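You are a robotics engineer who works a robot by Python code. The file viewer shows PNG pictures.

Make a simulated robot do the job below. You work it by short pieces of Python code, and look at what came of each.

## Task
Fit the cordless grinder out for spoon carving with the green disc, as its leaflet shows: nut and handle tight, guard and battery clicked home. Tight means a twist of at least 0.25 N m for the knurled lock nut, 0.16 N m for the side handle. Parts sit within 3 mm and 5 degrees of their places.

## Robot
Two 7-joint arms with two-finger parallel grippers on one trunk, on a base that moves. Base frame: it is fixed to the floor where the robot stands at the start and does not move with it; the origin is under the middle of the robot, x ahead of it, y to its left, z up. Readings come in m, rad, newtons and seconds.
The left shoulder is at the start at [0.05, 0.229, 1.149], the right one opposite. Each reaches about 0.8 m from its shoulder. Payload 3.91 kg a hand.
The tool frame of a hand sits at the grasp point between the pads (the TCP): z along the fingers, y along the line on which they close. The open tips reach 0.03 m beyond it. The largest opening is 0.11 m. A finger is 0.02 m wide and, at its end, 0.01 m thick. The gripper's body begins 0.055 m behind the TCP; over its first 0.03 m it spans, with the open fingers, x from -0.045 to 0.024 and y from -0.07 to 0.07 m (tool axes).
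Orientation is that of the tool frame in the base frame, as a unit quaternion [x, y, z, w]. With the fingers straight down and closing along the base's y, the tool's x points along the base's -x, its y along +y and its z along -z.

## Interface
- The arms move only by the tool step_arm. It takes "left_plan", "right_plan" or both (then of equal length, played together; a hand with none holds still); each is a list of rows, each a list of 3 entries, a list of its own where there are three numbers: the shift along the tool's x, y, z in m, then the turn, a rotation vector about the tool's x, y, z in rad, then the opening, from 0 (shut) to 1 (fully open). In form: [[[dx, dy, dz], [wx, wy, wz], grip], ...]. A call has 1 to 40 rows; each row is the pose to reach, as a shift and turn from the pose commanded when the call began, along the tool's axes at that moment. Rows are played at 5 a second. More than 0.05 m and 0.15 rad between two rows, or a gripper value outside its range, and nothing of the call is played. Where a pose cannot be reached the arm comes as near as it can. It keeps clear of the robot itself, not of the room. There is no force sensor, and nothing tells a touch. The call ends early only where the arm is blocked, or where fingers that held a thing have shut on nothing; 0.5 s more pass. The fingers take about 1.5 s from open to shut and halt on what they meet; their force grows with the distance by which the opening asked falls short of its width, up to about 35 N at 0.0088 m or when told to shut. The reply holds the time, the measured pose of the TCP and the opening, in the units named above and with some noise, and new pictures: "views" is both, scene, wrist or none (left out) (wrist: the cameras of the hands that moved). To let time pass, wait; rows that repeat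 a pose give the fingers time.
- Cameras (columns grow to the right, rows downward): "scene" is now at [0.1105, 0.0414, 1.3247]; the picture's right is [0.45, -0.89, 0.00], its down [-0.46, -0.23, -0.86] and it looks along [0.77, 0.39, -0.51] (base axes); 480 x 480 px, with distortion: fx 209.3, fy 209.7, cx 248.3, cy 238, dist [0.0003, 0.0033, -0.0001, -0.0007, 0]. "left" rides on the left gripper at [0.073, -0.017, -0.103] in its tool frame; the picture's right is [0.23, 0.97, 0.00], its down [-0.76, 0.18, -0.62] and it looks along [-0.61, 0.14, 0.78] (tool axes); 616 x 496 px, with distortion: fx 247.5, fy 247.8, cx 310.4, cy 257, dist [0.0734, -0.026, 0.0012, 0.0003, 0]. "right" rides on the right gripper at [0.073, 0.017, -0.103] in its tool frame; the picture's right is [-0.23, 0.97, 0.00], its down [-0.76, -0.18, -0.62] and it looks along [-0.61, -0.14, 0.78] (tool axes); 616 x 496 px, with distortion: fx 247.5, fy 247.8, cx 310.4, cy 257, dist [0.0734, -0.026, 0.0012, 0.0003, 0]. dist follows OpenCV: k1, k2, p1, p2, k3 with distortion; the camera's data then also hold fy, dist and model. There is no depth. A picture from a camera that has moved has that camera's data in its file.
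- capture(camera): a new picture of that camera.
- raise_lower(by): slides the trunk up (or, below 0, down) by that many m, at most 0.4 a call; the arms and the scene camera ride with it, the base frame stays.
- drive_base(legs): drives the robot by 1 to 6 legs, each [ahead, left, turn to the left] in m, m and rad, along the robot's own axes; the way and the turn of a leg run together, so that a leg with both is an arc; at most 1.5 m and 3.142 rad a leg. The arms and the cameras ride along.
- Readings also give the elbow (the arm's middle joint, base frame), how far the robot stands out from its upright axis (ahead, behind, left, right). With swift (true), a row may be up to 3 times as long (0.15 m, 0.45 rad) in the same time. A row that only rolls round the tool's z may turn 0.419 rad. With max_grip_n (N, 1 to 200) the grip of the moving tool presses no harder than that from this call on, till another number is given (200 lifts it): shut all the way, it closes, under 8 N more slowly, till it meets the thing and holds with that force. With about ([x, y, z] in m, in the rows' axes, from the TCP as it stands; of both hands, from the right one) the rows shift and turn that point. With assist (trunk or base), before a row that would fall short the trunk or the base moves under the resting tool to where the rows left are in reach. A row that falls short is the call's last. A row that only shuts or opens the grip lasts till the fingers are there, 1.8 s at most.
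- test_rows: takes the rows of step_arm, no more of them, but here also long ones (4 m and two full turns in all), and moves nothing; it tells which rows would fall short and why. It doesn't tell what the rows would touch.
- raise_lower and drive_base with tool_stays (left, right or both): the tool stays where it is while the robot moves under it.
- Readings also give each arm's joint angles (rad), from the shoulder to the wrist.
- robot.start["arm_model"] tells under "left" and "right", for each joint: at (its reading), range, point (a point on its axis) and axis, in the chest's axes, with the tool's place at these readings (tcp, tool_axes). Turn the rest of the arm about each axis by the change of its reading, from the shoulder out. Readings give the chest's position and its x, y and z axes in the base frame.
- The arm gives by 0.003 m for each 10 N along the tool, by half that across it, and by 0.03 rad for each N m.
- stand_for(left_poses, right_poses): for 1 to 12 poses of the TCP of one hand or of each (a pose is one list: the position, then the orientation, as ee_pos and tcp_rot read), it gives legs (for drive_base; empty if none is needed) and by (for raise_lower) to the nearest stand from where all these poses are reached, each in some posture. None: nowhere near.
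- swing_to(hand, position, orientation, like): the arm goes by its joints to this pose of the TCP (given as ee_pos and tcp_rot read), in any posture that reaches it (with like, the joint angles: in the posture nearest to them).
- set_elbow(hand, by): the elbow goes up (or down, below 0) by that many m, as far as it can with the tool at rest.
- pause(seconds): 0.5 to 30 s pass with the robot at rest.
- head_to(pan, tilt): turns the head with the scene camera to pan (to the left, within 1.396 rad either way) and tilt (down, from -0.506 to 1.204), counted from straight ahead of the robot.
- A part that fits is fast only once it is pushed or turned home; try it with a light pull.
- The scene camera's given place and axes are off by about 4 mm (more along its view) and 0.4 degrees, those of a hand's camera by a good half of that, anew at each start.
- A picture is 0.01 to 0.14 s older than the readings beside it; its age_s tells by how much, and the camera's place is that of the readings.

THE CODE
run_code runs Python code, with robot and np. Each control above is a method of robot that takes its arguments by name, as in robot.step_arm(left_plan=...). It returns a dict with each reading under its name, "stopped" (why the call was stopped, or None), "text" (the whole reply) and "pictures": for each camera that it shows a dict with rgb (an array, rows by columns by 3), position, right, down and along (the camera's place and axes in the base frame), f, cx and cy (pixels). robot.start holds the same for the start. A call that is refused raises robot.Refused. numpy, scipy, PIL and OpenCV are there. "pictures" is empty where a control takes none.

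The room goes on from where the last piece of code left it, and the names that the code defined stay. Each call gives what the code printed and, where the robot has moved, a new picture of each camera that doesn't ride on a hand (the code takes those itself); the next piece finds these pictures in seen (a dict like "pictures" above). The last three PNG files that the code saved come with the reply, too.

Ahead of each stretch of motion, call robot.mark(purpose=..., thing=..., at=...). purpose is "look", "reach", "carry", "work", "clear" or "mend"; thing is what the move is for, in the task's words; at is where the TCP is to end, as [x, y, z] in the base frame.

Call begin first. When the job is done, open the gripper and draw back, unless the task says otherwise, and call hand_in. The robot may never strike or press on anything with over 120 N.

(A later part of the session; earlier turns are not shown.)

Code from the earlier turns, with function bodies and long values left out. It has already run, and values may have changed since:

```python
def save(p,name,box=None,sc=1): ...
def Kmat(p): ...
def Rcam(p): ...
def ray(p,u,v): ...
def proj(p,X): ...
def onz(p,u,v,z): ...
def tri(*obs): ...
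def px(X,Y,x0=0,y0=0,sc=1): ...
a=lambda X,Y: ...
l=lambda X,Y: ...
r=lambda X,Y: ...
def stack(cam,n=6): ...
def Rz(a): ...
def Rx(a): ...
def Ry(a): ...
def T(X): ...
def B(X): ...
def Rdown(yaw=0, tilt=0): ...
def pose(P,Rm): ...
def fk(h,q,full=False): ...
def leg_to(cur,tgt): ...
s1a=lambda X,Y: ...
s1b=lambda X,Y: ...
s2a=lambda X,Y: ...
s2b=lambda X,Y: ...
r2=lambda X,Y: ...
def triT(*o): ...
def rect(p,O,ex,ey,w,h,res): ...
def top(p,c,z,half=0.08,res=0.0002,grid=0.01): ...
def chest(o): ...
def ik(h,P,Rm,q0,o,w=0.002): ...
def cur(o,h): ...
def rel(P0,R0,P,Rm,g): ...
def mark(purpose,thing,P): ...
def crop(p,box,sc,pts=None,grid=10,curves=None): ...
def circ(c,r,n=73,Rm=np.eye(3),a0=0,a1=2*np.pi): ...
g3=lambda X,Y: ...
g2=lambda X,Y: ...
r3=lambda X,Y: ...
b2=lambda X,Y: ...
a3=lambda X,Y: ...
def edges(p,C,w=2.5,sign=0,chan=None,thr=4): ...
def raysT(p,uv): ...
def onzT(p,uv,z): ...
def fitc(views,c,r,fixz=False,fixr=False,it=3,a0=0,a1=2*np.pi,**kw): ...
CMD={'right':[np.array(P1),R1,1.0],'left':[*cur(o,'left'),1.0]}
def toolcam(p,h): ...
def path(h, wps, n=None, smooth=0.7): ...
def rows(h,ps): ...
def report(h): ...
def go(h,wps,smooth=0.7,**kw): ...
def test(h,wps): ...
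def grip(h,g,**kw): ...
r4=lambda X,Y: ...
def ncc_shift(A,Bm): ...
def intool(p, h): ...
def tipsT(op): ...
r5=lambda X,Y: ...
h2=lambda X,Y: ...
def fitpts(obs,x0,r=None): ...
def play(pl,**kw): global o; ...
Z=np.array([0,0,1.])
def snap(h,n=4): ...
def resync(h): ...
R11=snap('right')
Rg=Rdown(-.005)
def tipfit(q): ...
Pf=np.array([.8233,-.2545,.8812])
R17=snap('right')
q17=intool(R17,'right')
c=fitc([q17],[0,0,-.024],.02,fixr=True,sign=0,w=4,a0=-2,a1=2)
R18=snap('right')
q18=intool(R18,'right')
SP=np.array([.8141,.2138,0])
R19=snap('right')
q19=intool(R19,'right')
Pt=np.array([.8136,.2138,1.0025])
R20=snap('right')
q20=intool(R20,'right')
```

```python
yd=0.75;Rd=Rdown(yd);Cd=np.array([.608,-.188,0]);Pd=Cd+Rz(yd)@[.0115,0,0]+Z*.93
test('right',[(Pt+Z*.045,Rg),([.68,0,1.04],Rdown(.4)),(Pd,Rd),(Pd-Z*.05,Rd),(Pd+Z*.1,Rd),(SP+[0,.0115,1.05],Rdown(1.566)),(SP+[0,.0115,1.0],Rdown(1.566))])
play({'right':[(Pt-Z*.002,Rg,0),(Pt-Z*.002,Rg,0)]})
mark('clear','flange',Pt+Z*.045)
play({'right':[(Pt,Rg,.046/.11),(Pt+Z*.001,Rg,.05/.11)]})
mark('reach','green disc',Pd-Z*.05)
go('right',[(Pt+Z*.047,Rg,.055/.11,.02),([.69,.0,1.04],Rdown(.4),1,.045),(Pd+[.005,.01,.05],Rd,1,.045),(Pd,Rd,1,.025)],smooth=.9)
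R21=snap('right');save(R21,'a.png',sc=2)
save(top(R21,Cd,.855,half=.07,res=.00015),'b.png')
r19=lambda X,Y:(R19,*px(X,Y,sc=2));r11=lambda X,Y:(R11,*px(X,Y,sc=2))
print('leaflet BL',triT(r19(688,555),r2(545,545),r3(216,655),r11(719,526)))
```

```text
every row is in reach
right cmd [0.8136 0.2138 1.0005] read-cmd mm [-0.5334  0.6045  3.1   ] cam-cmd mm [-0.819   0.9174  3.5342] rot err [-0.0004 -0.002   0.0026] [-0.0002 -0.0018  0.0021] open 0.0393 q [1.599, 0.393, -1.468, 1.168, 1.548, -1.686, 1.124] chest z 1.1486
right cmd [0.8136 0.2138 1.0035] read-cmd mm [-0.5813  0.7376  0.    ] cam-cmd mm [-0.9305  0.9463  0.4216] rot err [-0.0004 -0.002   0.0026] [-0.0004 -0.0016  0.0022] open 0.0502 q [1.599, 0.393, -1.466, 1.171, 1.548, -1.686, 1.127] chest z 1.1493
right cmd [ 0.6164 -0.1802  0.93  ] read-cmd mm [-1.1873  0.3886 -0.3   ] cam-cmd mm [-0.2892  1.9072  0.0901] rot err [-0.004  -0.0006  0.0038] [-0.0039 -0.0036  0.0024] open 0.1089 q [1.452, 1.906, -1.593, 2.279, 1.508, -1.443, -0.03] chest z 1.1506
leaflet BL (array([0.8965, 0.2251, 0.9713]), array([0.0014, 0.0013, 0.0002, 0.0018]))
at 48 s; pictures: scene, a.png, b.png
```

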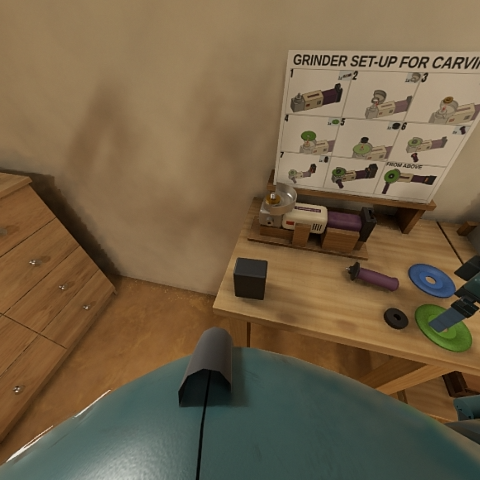

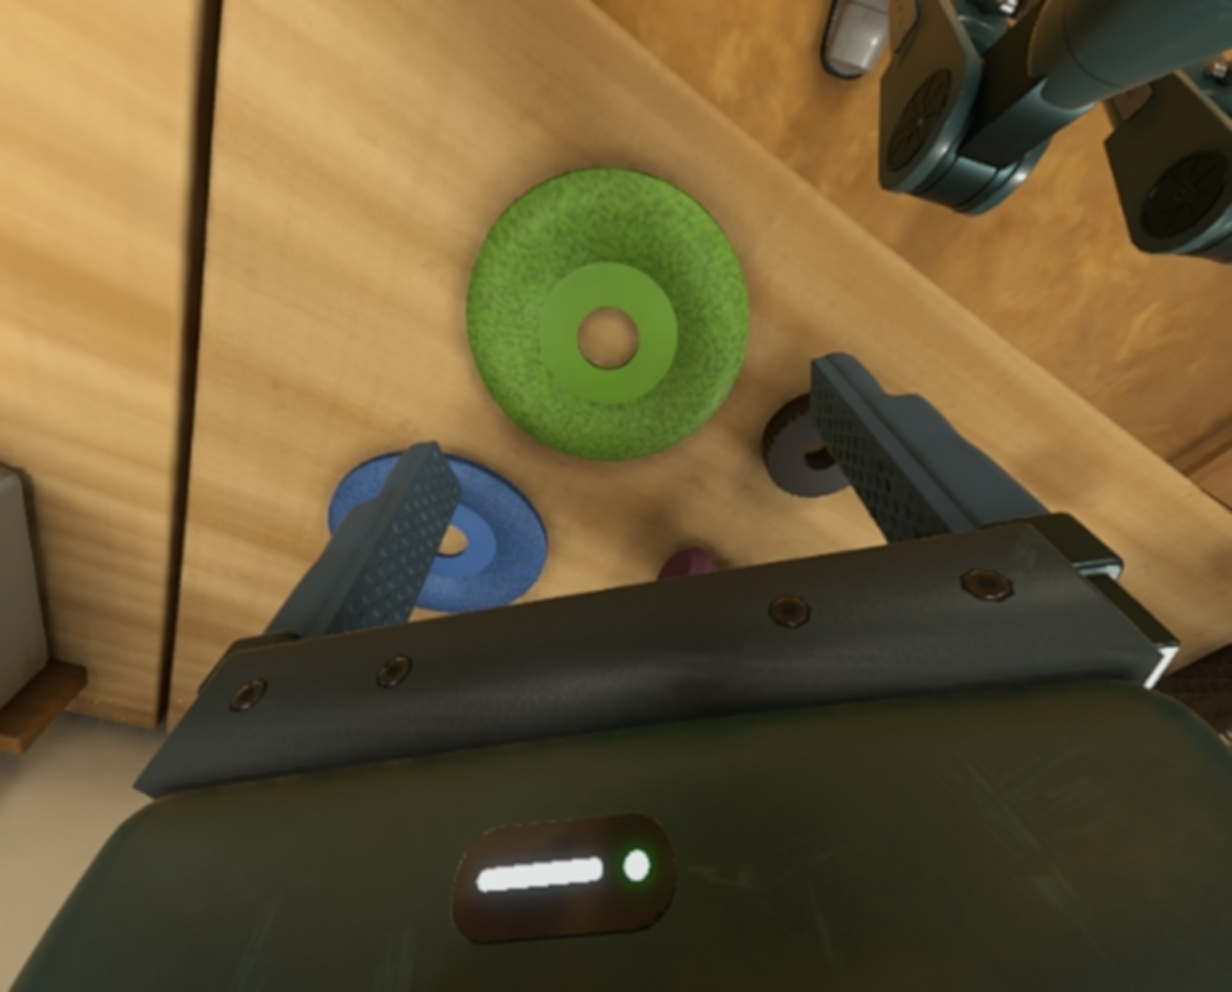

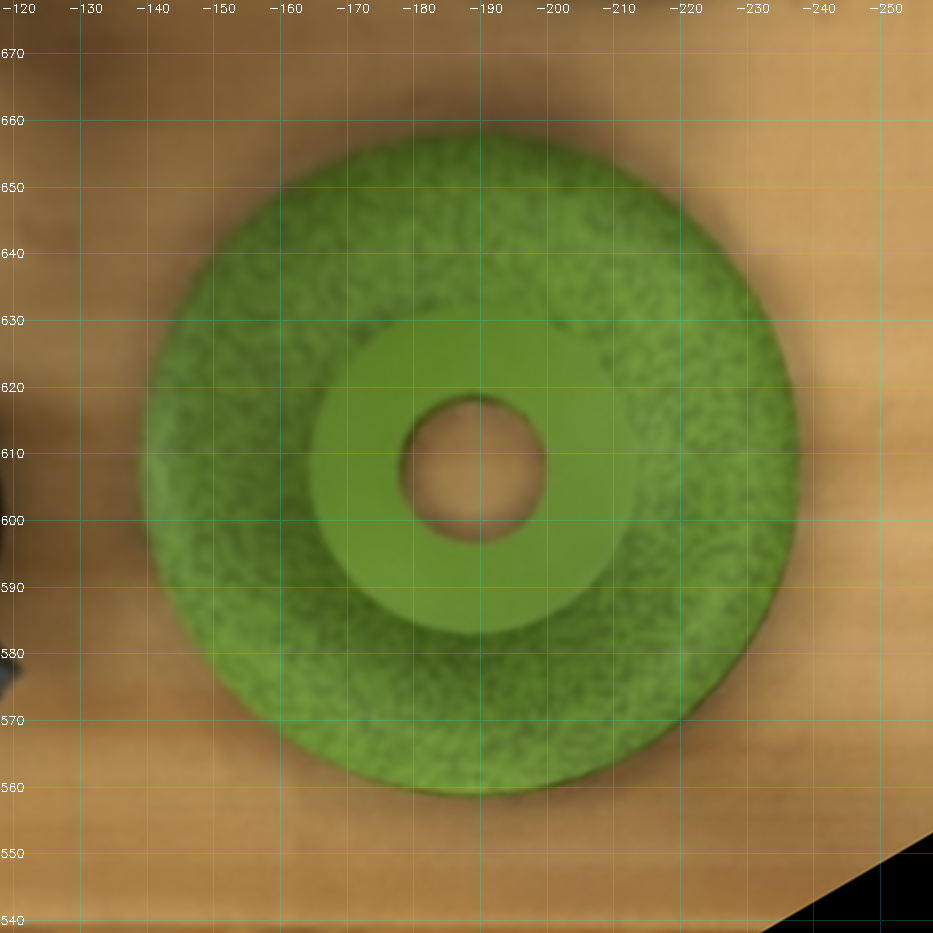

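```python
save(crop(R21,(155,215,285,315),10),'a.png')
q21=intool(R21,'right');GR=[-.6,.75,-.15]
for z in(-.0745,-.076,-.0775):
    print(z,fitc([q21],[-.0115,0,z],.0495,fixz=True,sign=-1,chan=GR,w=5,thr=1),fitc([q21],[-.0115,0,z],.011,fixz=True,sign=1,chan=GR,w=5,thr=1))
save(top(R21,[.735,-.21],.854,half=.06,res=.00012,grid=.005),'b.png')
save(crop(R21,(395,165,475,245),12),'c.png')
```

```text
-0.0745 (array([-0.013 , -0.0018, -0.0745]), 0.04946, 0.114, 90) (array([-0.0141, -0.0015, -0.0745]), 0.01083, 0.073, 90)
-0.076 (array([-0.0125, -0.0019, -0.076 ]), 0.04987, 0.114, 90) (array([-0.0136, -0.0017, -0.076 ]), 0.01093, 0.073, 90)
-0.0775 (array([-0.012 , -0.0021, -0.0775]), 0.05029, 0.125, 90) (array([-0.0131, -0.0018, -0.0775]), 0.01102, 0.074, 90)
at 48 s; pictures: a.png, b.png, c.png
```

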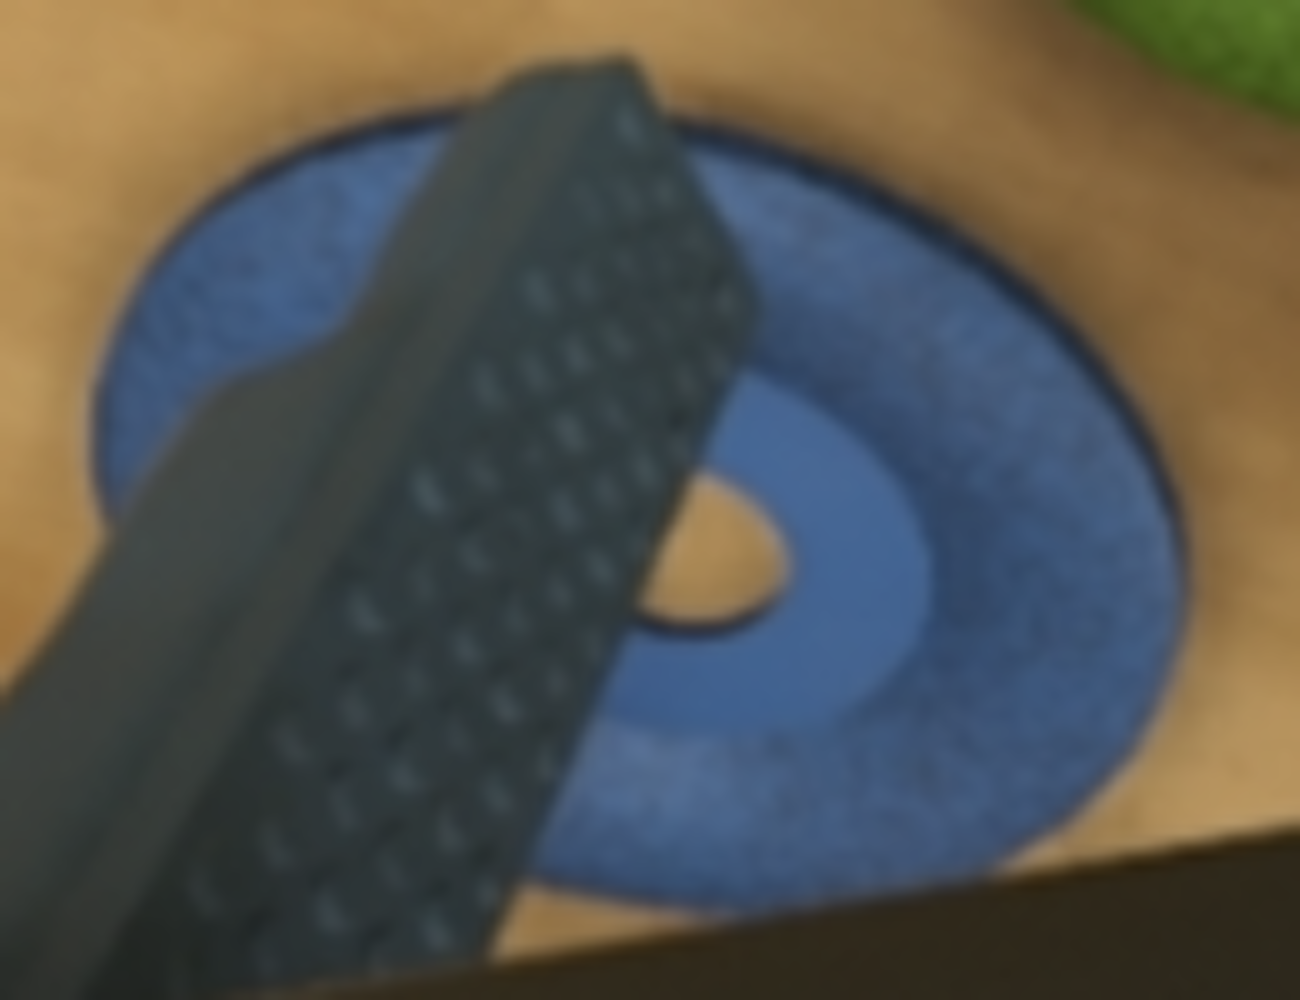

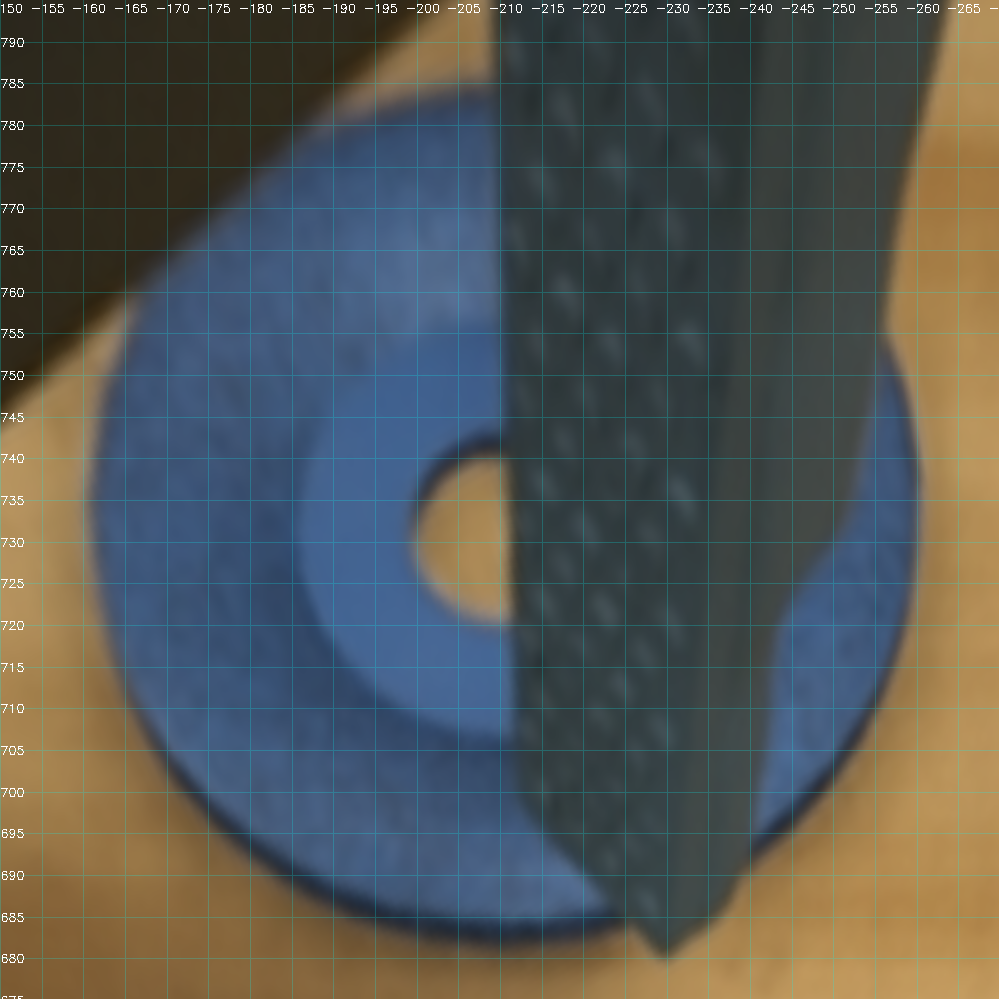

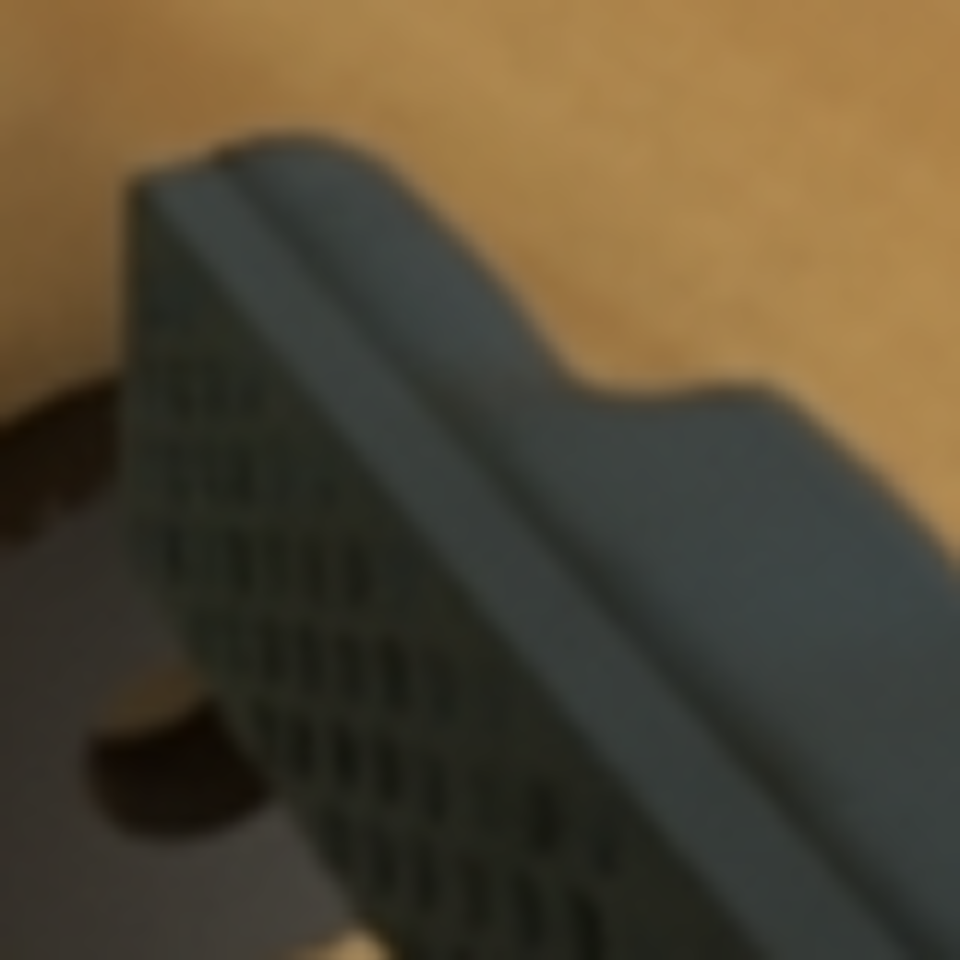

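```python
Pd=CMD['right'][0]+Rz(yd)@[-.0017,-.002,0];Pd[2]=.8805
go('right',[(Pd+Z*.012,Rd,1,.02),(Pd,Rd,1,.006)])
R22=snap('right');q22=intool(R22,'right')
def discfit(q,x=-.0113): return fitc([q],[x,0,-.0255],.05,fixr=True,sign=-1,chan=GR,w=4,thr=1),fitc([q],[x,0,-.027],.0245,fixz=True,sign=0,w=3,thr=1),fitc([q],[x,0,-.0285],.011,fixz=True,sign=1,chan=GR,w=4,thr=1)
c=discfit(q22);print(*c,sep='\n')
if np.linalg.norm(c[2][0][:2]-[-.0113,0])<.0015:
    grip('right',0,max_grip_n=15)
    R23=snap('right');q23=intool(R23,'right');print(*discfit(q23),sep='\n');save(R23,'a.png',sc=2);save(top(q23,[-.01,0],-.029,half=.07,res=.00013,grid=.005),'b.png')
else: save(R22,'a.png',sc=2)
```

```text
right cmd [ 0.6165 -0.1828  0.8805] read-cmd mm [-0.711   0.5198  0.    ] cam-cmd mm [-0.3474  0.6604 -0.3961] rot err [-0.004  -0.0006  0.0038] [-0.0044 -0.001   0.0022] open 0.1089 q [1.367, 1.868, -1.709, 2.241, 1.403, -1.274, -0.012] chest z 1.1506
(array([-0.011 , -0.0001, -0.0267]), 0.05, 0.155, 90)
(array([-0.012 ,  0.0001, -0.027 ]), 0.02472, 0.058, 87)
(array([-0.0118,  0.0001, -0.0285]), 0.01093, 0.124, 90)
right cmd [ 0.6165 -0.1828  0.8805] read-cmd mm [-0.711   0.5198  0.1   ] cam-cmd mm [-0.3693  0.6556 -0.3116] rot err [-0.004  -0.0006  0.0038] [-0.0045 -0.0008  0.0022] open 0.0984 q [1.365, 1.868, -1.709, 2.239, 1.403, -1.274, -0.012] chest z 1.1506
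(array([-0.011 ,  0.0004, -0.0268]), 0.05, 0.145, 90)
(array([-0.0121,  0.0005, -0.027 ]), 0.02474, 0.068, 87)
(array([-0.0119,  0.0005, -0.0285]), 0.01092, 0.14, 90)
at 51 s; pictures: scene, a.png, b.png
```

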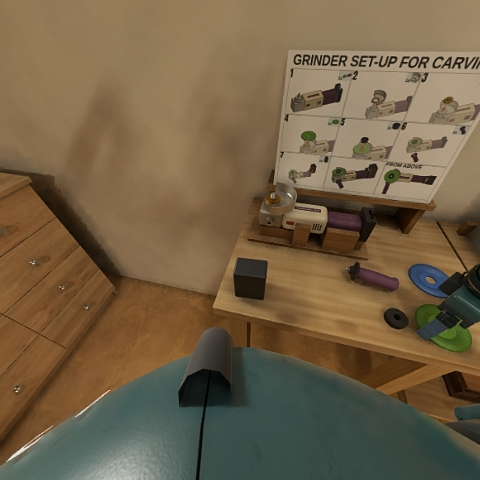

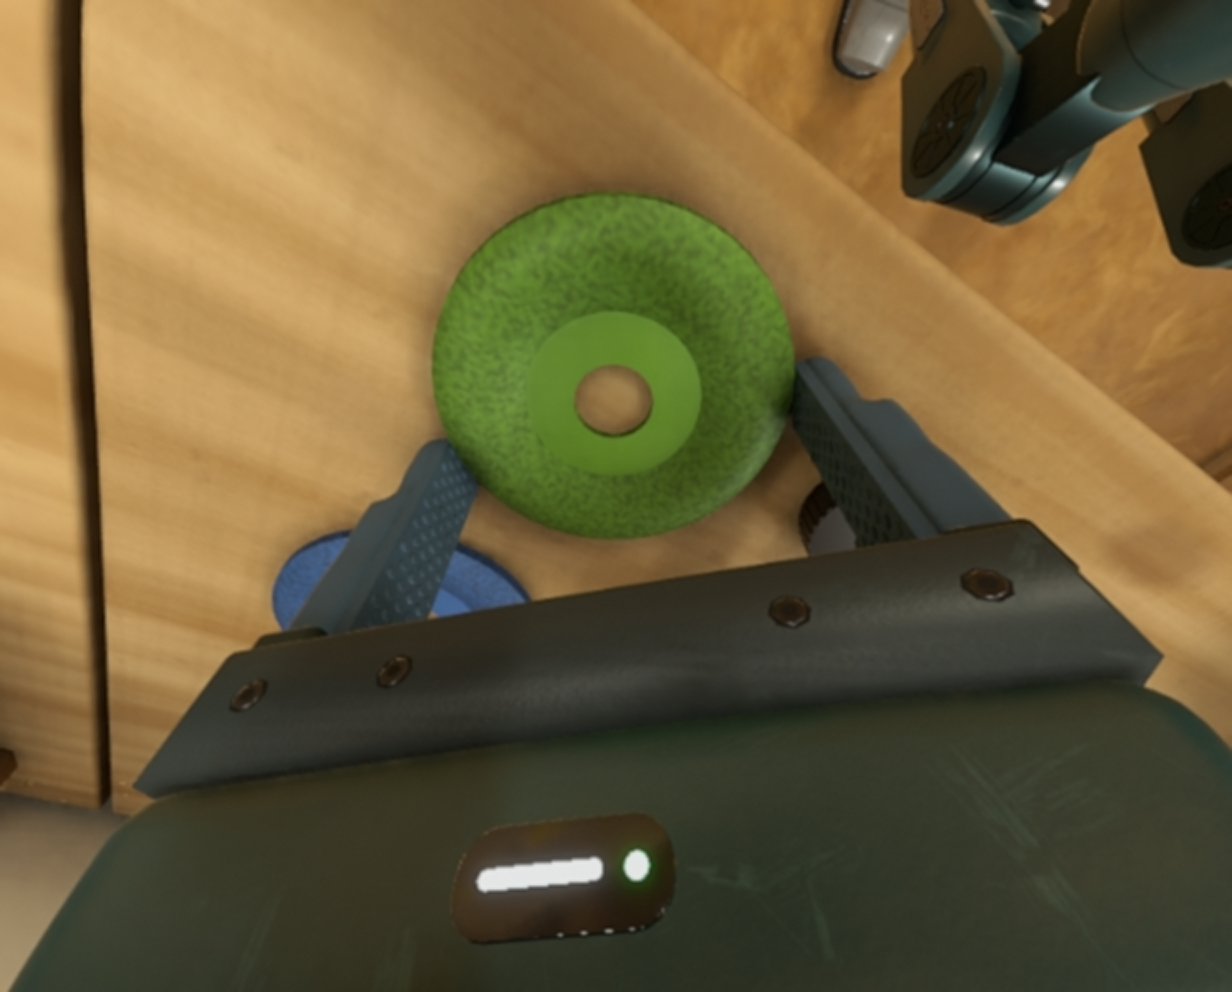

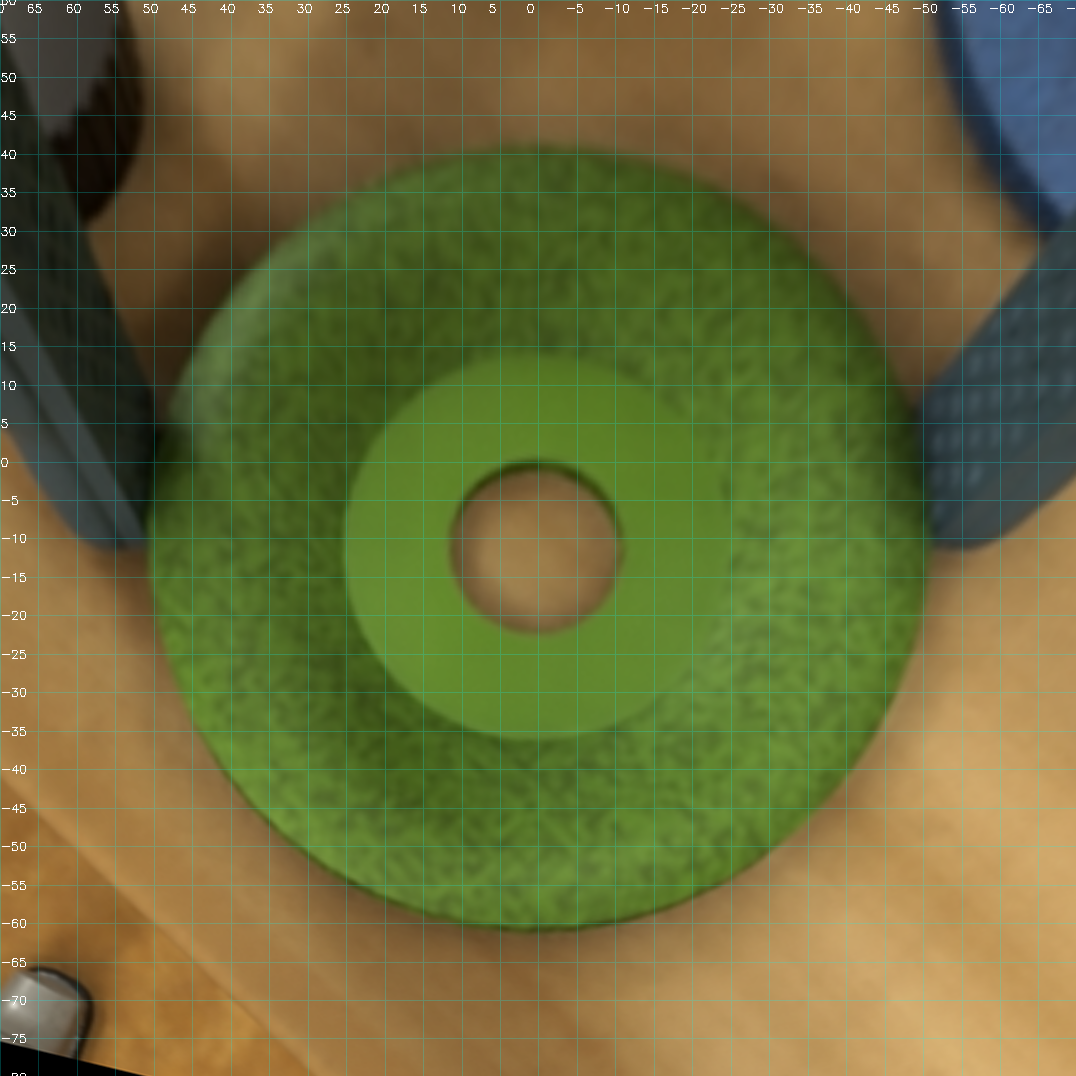

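```python
Rp=Rdown(1.566);Pp=SP+Rz(1.566)@[.0116,-.0004,0]
mark('carry','green disc',Pp+Z*1.01)
go('right',[(Pd+Z*.02,Rd,0,.008)])
R24=snap('right');q24=intool(R24,'right');print(*discfit(q24),sep='\n');save(R24,'a.png',sc=2)
```

```text
right cmd [ 0.6165 -0.1828  0.9005] read-cmd mm [1.1147 0.8761 1.8   ] cam-cmd mm [ 0.2709  0.0564 -0.0208] rot err [-0.0023  0.0017  0.0038] [-0.0042 -0.0005  0.0026] open 0.0984 q [1.41, 1.89, -1.663, 2.255, 1.45, -1.351, -0.031] chest z 1.1483
(array([-0.011 ,  0.0003, -0.0267]), 0.05, 0.186, 90)
(array([-0.0121,  0.0005, -0.027 ]), 0.02473, 0.07, 86)
(array([-0.0119,  0.0008, -0.0285]), 0.01061, 0.17, 90)
at 52 s; pictures: scene, a.png
```

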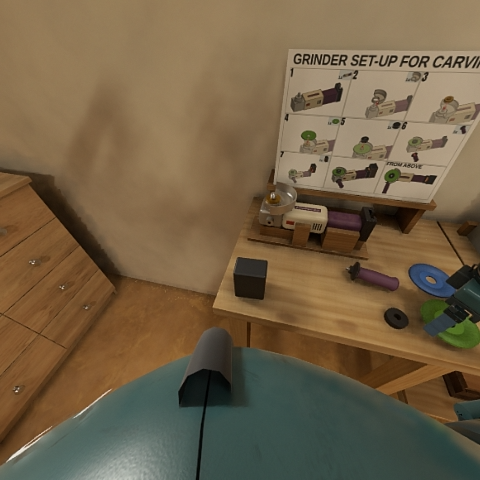

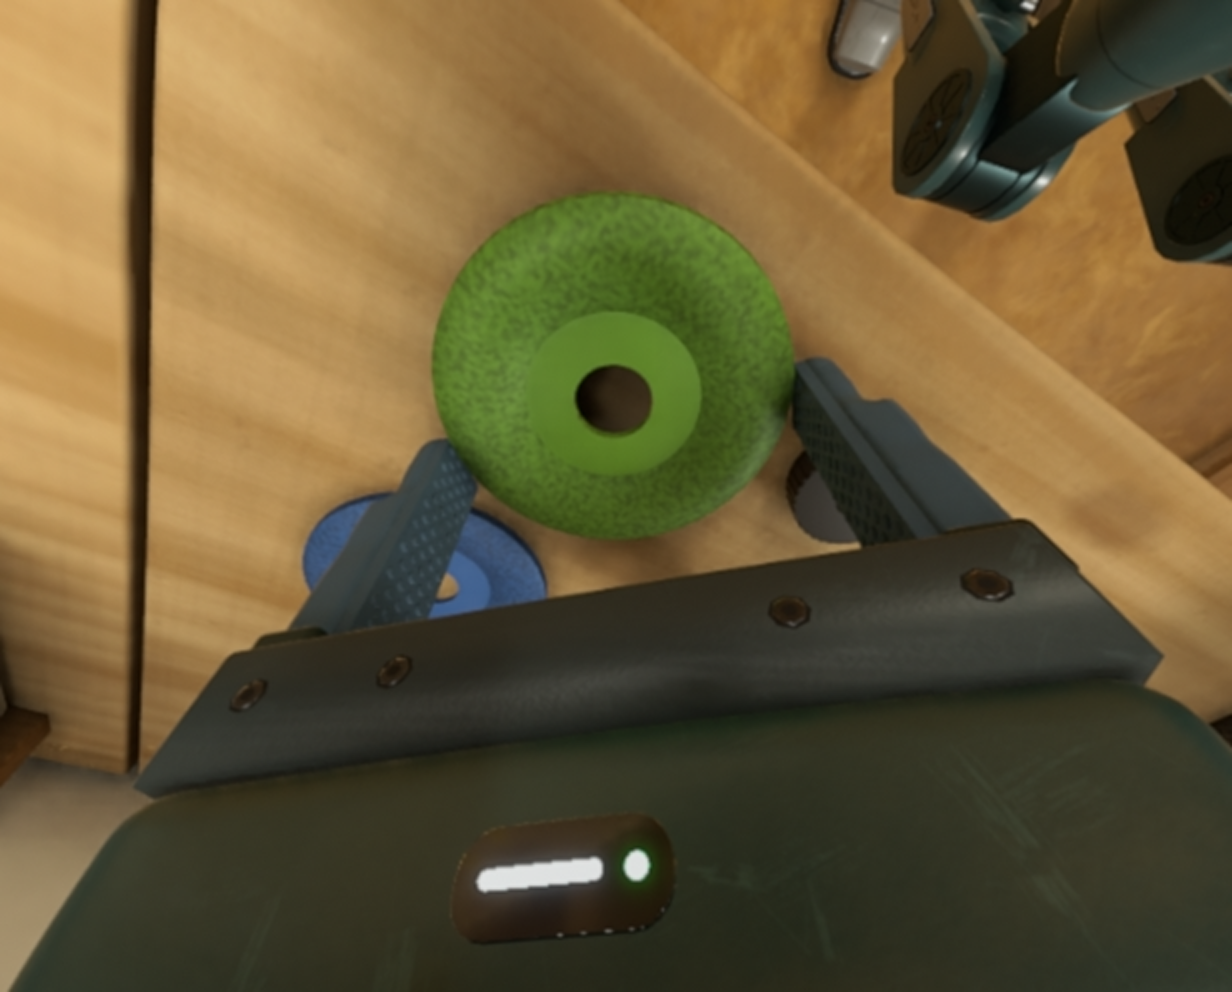

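```python
go('right',[([.63,-.15,.95],Rdown(.85),0,.03),([.70,.06,1.045],Rdown(1.3),0,.035),(Pp+Z*1.047,Rp,0,.035),(Pp+Z*1.031,Rp,0,.008)],smooth=1.2)
R25=snap('right');q25=intool(R25,'right');print(*discfit(q25),sep='\n');save(R25,'a.png',sc=2)
save(top(q25,[-.01,0],-.036,half=.08,res=.00014,grid=.005),'b.png')
print(fitc([q25],[-.0116,0.0004,-.036],.0605,fixz=True,sign=0,w=2,a0=1.7,a1=4.6))
```

```text
right cmd [0.8146 0.2254 1.031 ] read-cmd mm [-0.5399 -0.0559  1.8   ] cam-cmd mm [0.5208 0.5082 0.1168] rot err [-0.0021  0.0034 -0.0049] [-0.0007  0.0018 -0.003 ] open 0.0984 q [1.642, 0.342, -1.45, 1.1, 1.567, -1.731, -0.454] chest z 1.1514
(array([-0.0111,  0.0003, -0.0267]), 0.05, 0.161, 90)
(array([-0.012 ,  0.0005, -0.027 ]), 0.02475, 0.099, 84)
(array([-0.0117,  0.0004, -0.0285]), 0.01078, 0.112, 90)
(array([-0.012 ,  0.0003, -0.036 ]), 0.05941, 0.136, 72)
at 56 s; pictures: scene, a.png, b.png
```

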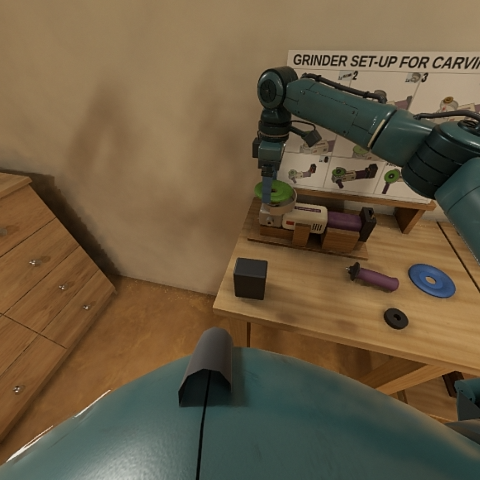

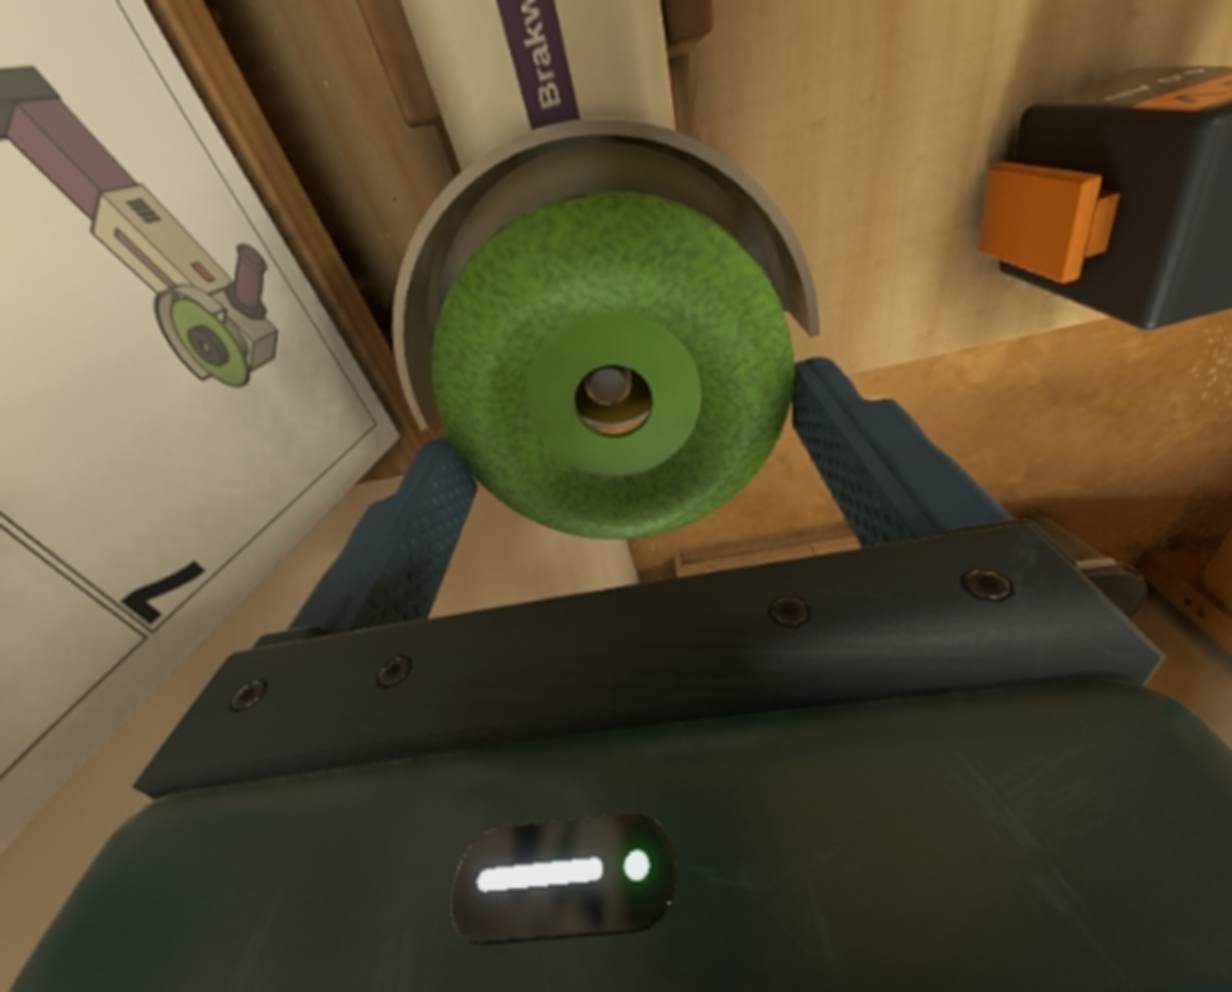

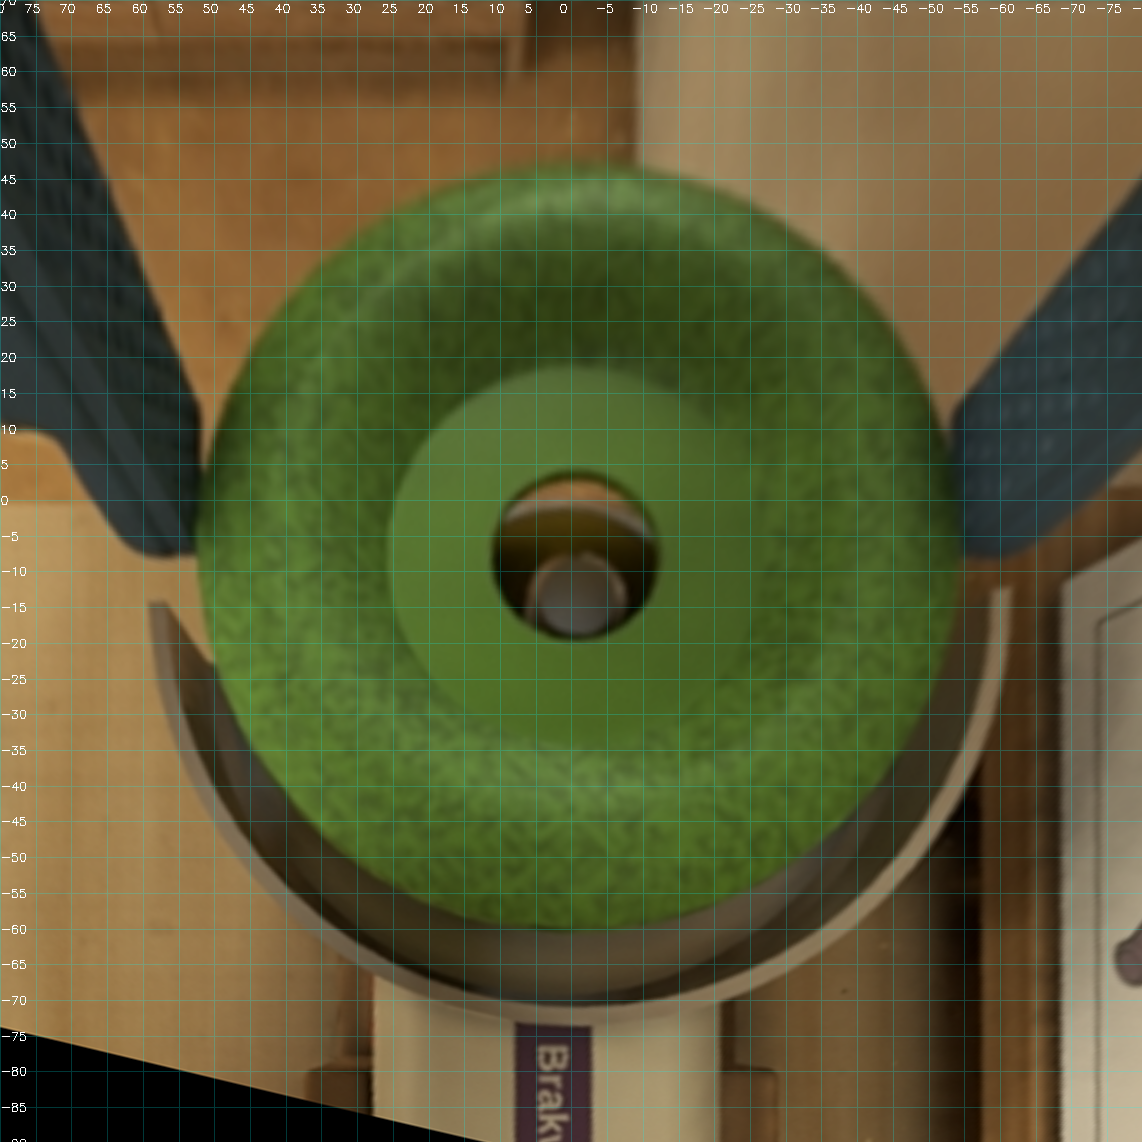

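```python
Cs=CMD['right'][0]+Rz(1.566)@[-.0131,-.0011,0]
yp=1.578;Rp=Rdown(yp);Pp=Cs-Rz(yp)@[-.0118,.0004,0];Pp[2]=0
go('right',[(Pp+Z*1.028,Rp,0,.003),(Pp+Z*1.013,Rp,0,.005)])
R26=snap('right');q26=intool(R26,'right');print(*discfit(q26),sep='\n')
save(top(q26,[-.012,0],-.018,half=.08,res=.00014,grid=.005),'a.png')
save(np.clip(top(q26,[-.012,0],-.030,half=.02,res=.00005,grid=.005).astype(float)**.7*6,0,255).astype(np.uint8),'b.png')
```

```text
right cmd [0.8159 0.2241 1.013 ] read-cmd mm [-1.0725  0.6398  1.7   ] cam-cmd mm [-0.3364 -0.5683  0.7497] rot err [0.     0.     0.0019] [-0.0014  0.0031 -0.0007] open 0.0984 q [1.611, 0.351, -1.456, 1.114, 1.55, -1.705, -0.471] chest z 1.1514
(array([-0.0108,  0.0003, -0.0269]), 0.05, 0.104, 90)
(array([-0.012 ,  0.0005, -0.027 ]), 0.02476, 0.085, 85)
(array([-0.0114,  0.0005, -0.0285]), 0.01105, 0.135, 90)
at 58 s; pictures: scene, a.png, b.png
```

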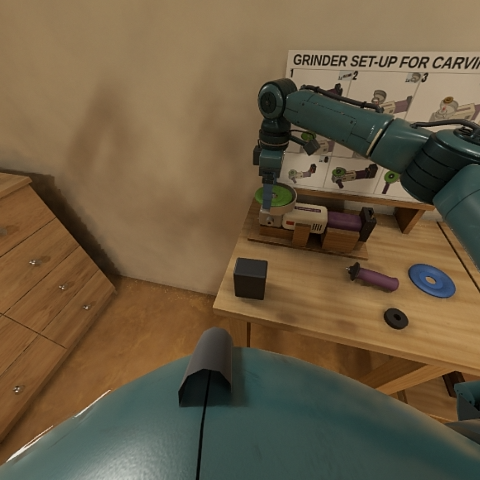

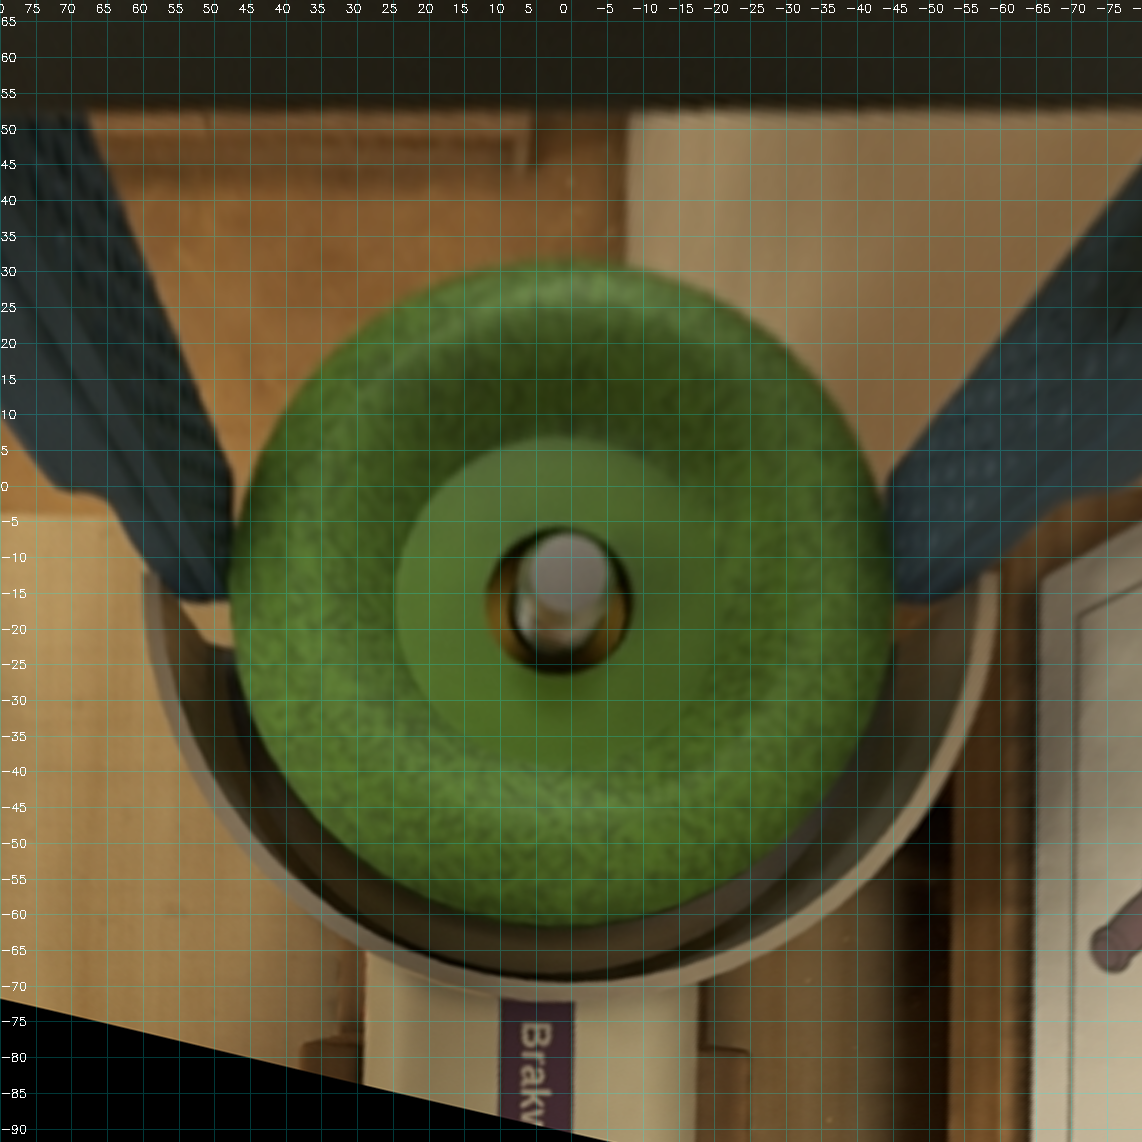

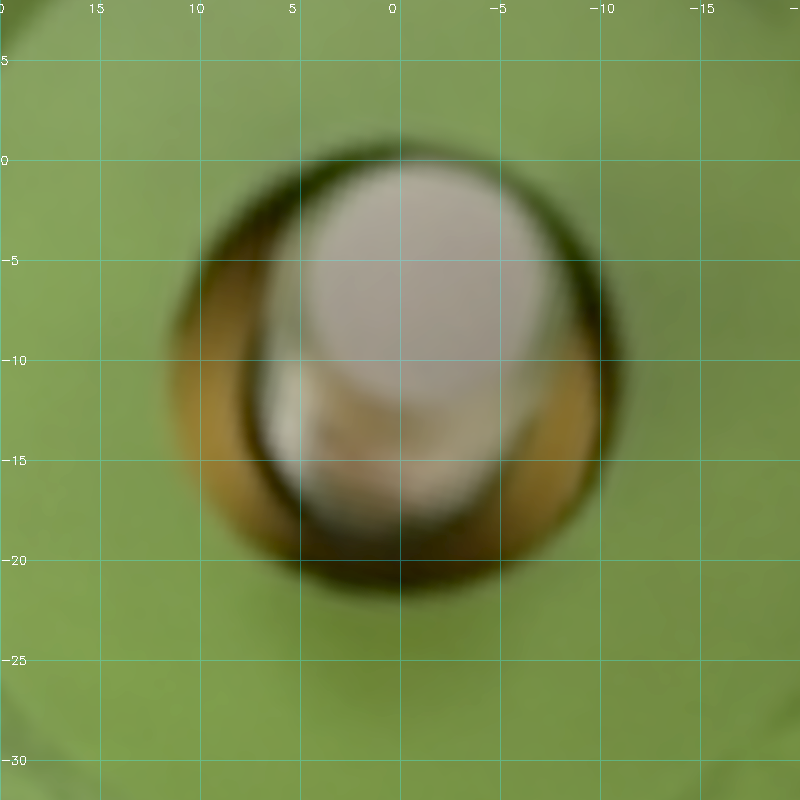

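```python
Pp=Pp+Rz(yp)@[.0002,-.0003,0]
go('right',[(Pp+Z*1.0082,Rp,0,.002)])
R27=snap('right');q27=intool(R27,'right');print(*discfit(q27),sep='\n')
def gam(im,g=.7): return np.clip((im.astype(float)/255)**g*290,0,255).astype(np.uint8)
for q,z in((q26,-.0195),(q27,-.015)): print(fitc([q],[-.0116,0.0002,z],.0605,fixr=True,sign=0,w=1.5,a0=1.7,a1=4.6))
save(top(q27,[-.012,0],-.015,half=.08,res=.00014,grid=.005),'a.png')
save(gam(top(q27,[-.012,0],-.028,half=.02,res=.00005,grid=.005)),'b.png')
```

```text
right cmd [0.8162 0.2243 1.0082] read-cmd mm [-0.5729 -1.1539  2.2   ] cam-cmd mm [-0.4589  0.0556  1.8413] rot err [ 0.      0.     -0.0008] [-0.003  -0.0036  0.0005] open 0.0984 q [1.606, 0.351, -1.457, 1.115, 1.543, -1.698, -0.469] chest z 1.1515
(array([-0.0108,  0.0002, -0.027 ]), 0.05, 0.116, 90)
(array([-0.012 ,  0.0005, -0.027 ]), 0.02476, 0.108, 84)
(array([-0.0114,  0.0006, -0.0285]), 0.01118, 0.11, 90)
(array([-0.0117,  0.0001, -0.0189]), 0.0605, 0.051, 84)
(array([-0.0122,  0.0007, -0.0162]), 0.0605, 0.057, 84)
at 59 s; pictures: scene, a.png, b.png
```

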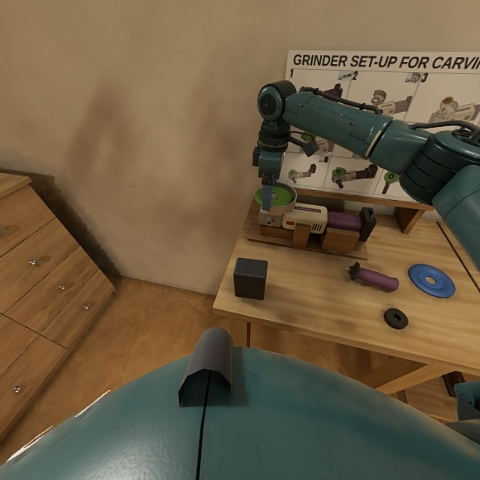

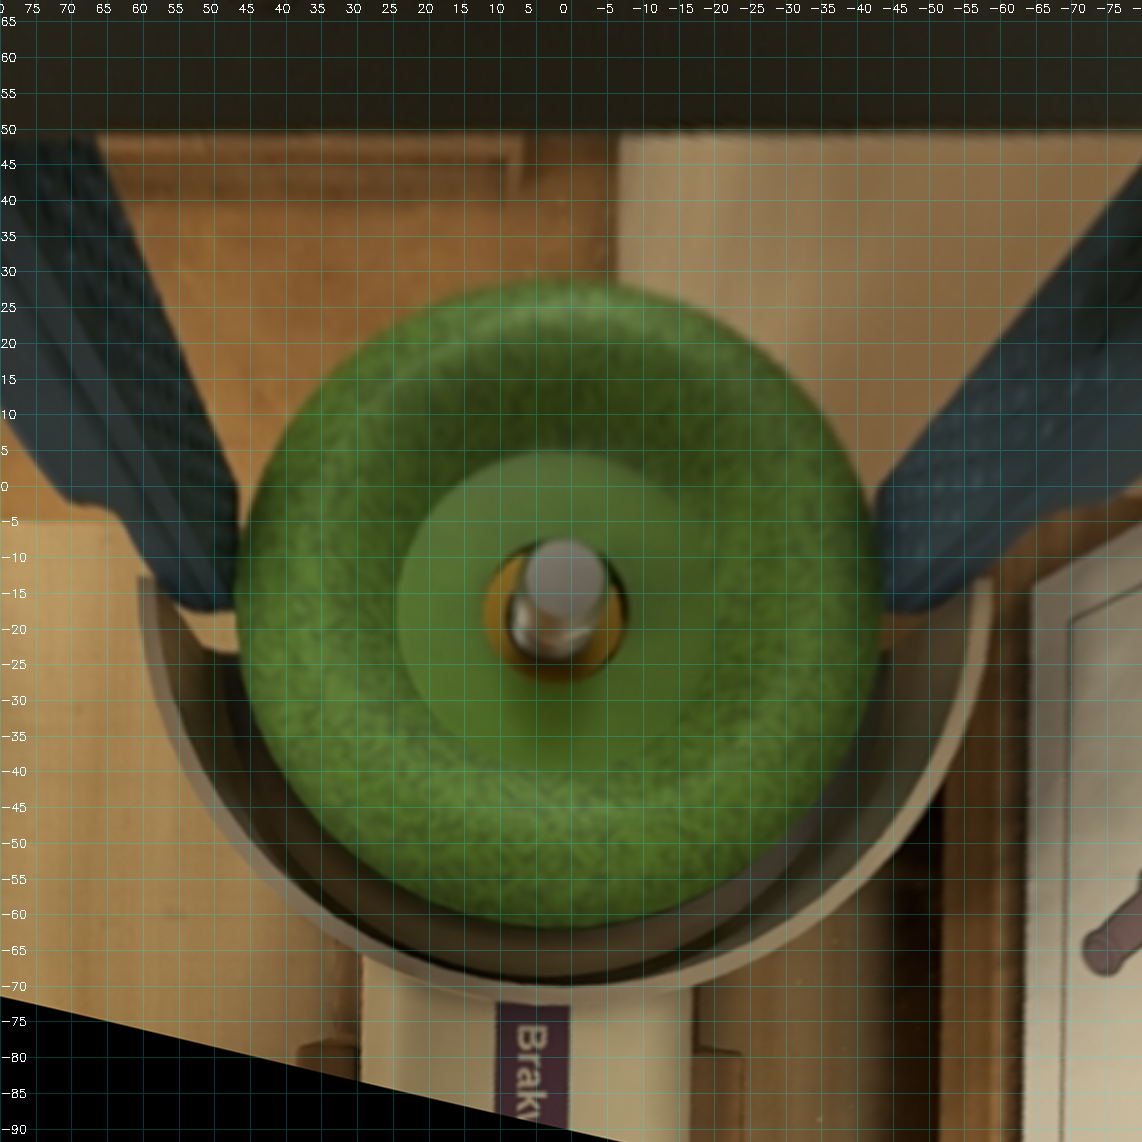

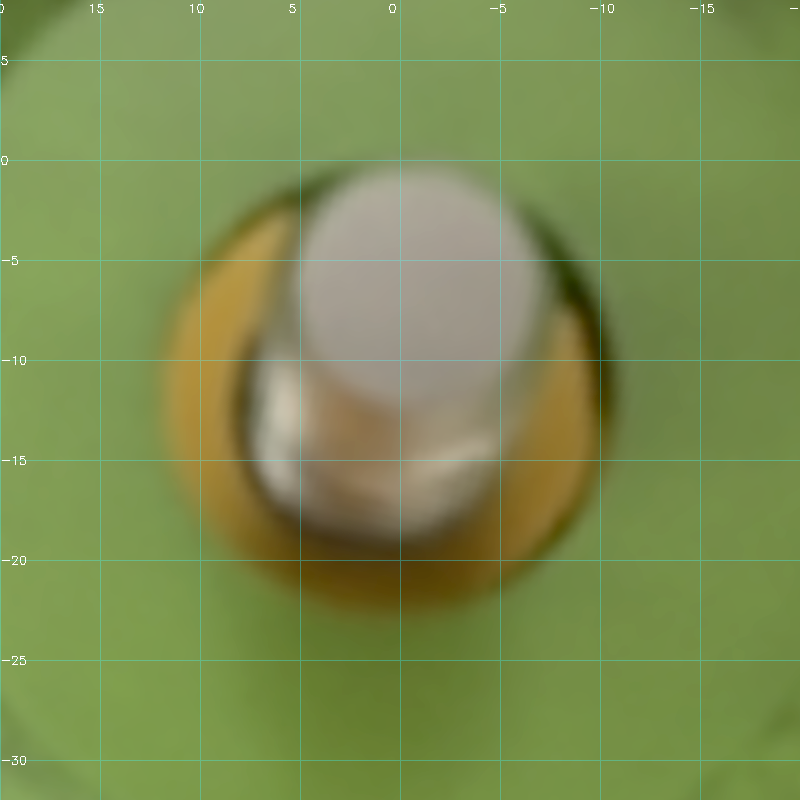

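```python
mark('work','green disc',Pp+Z*1.008)
H_=Rz(yp)
play({'right':[(Pp+Z*1.0078+H_@np.array([x,y,0])*.001,Rp,0) for x,y in((1.1,0),(.7,1),(-.6,.7),(-.6,-.7),(.7,-1),(.3,0))]})
R28=snap('right');q28=intool(R28,'right');print(*discfit(q28),sep='\n')
print(fitc([q28],[-.0116,0.0002,-.015],.0605,fixr=True,sign=0,w=1.5,a0=1.7,a1=4.6))
save(np.hstack([gam(top(q,[-.012,0],-.028,half=.018,res=.00005,grid=.005)) for q in(q27,q28)]),'b.png')
```

```text
right cmd [0.8162 0.2246 1.0078] read-cmd mm [-0.6239 -1.0973  2.5   ] cam-cmd mm [-0.5825 -0.0083  2.1861] rot err [ 0.0028 -0.0006 -0.0008] [-0.0024 -0.0035  0.0002] open 0.0984 q [1.618, 0.351, -1.482, 1.114, 1.562, -1.684, -0.469] chest z 1.1515
(array([-0.0109,  0.0002, -0.0269]), 0.05, 0.13, 90)
(array([-0.012 ,  0.0005, -0.027 ]), 0.02475, 0.074, 85)
(array([-0.0115,  0.0005, -0.0285]), 0.01117, 0.105, 89)
(array([-0.0125,  0.0006, -0.0161]), 0.0605, 0.041, 84)
at 61 s; pictures: scene, b.png
```

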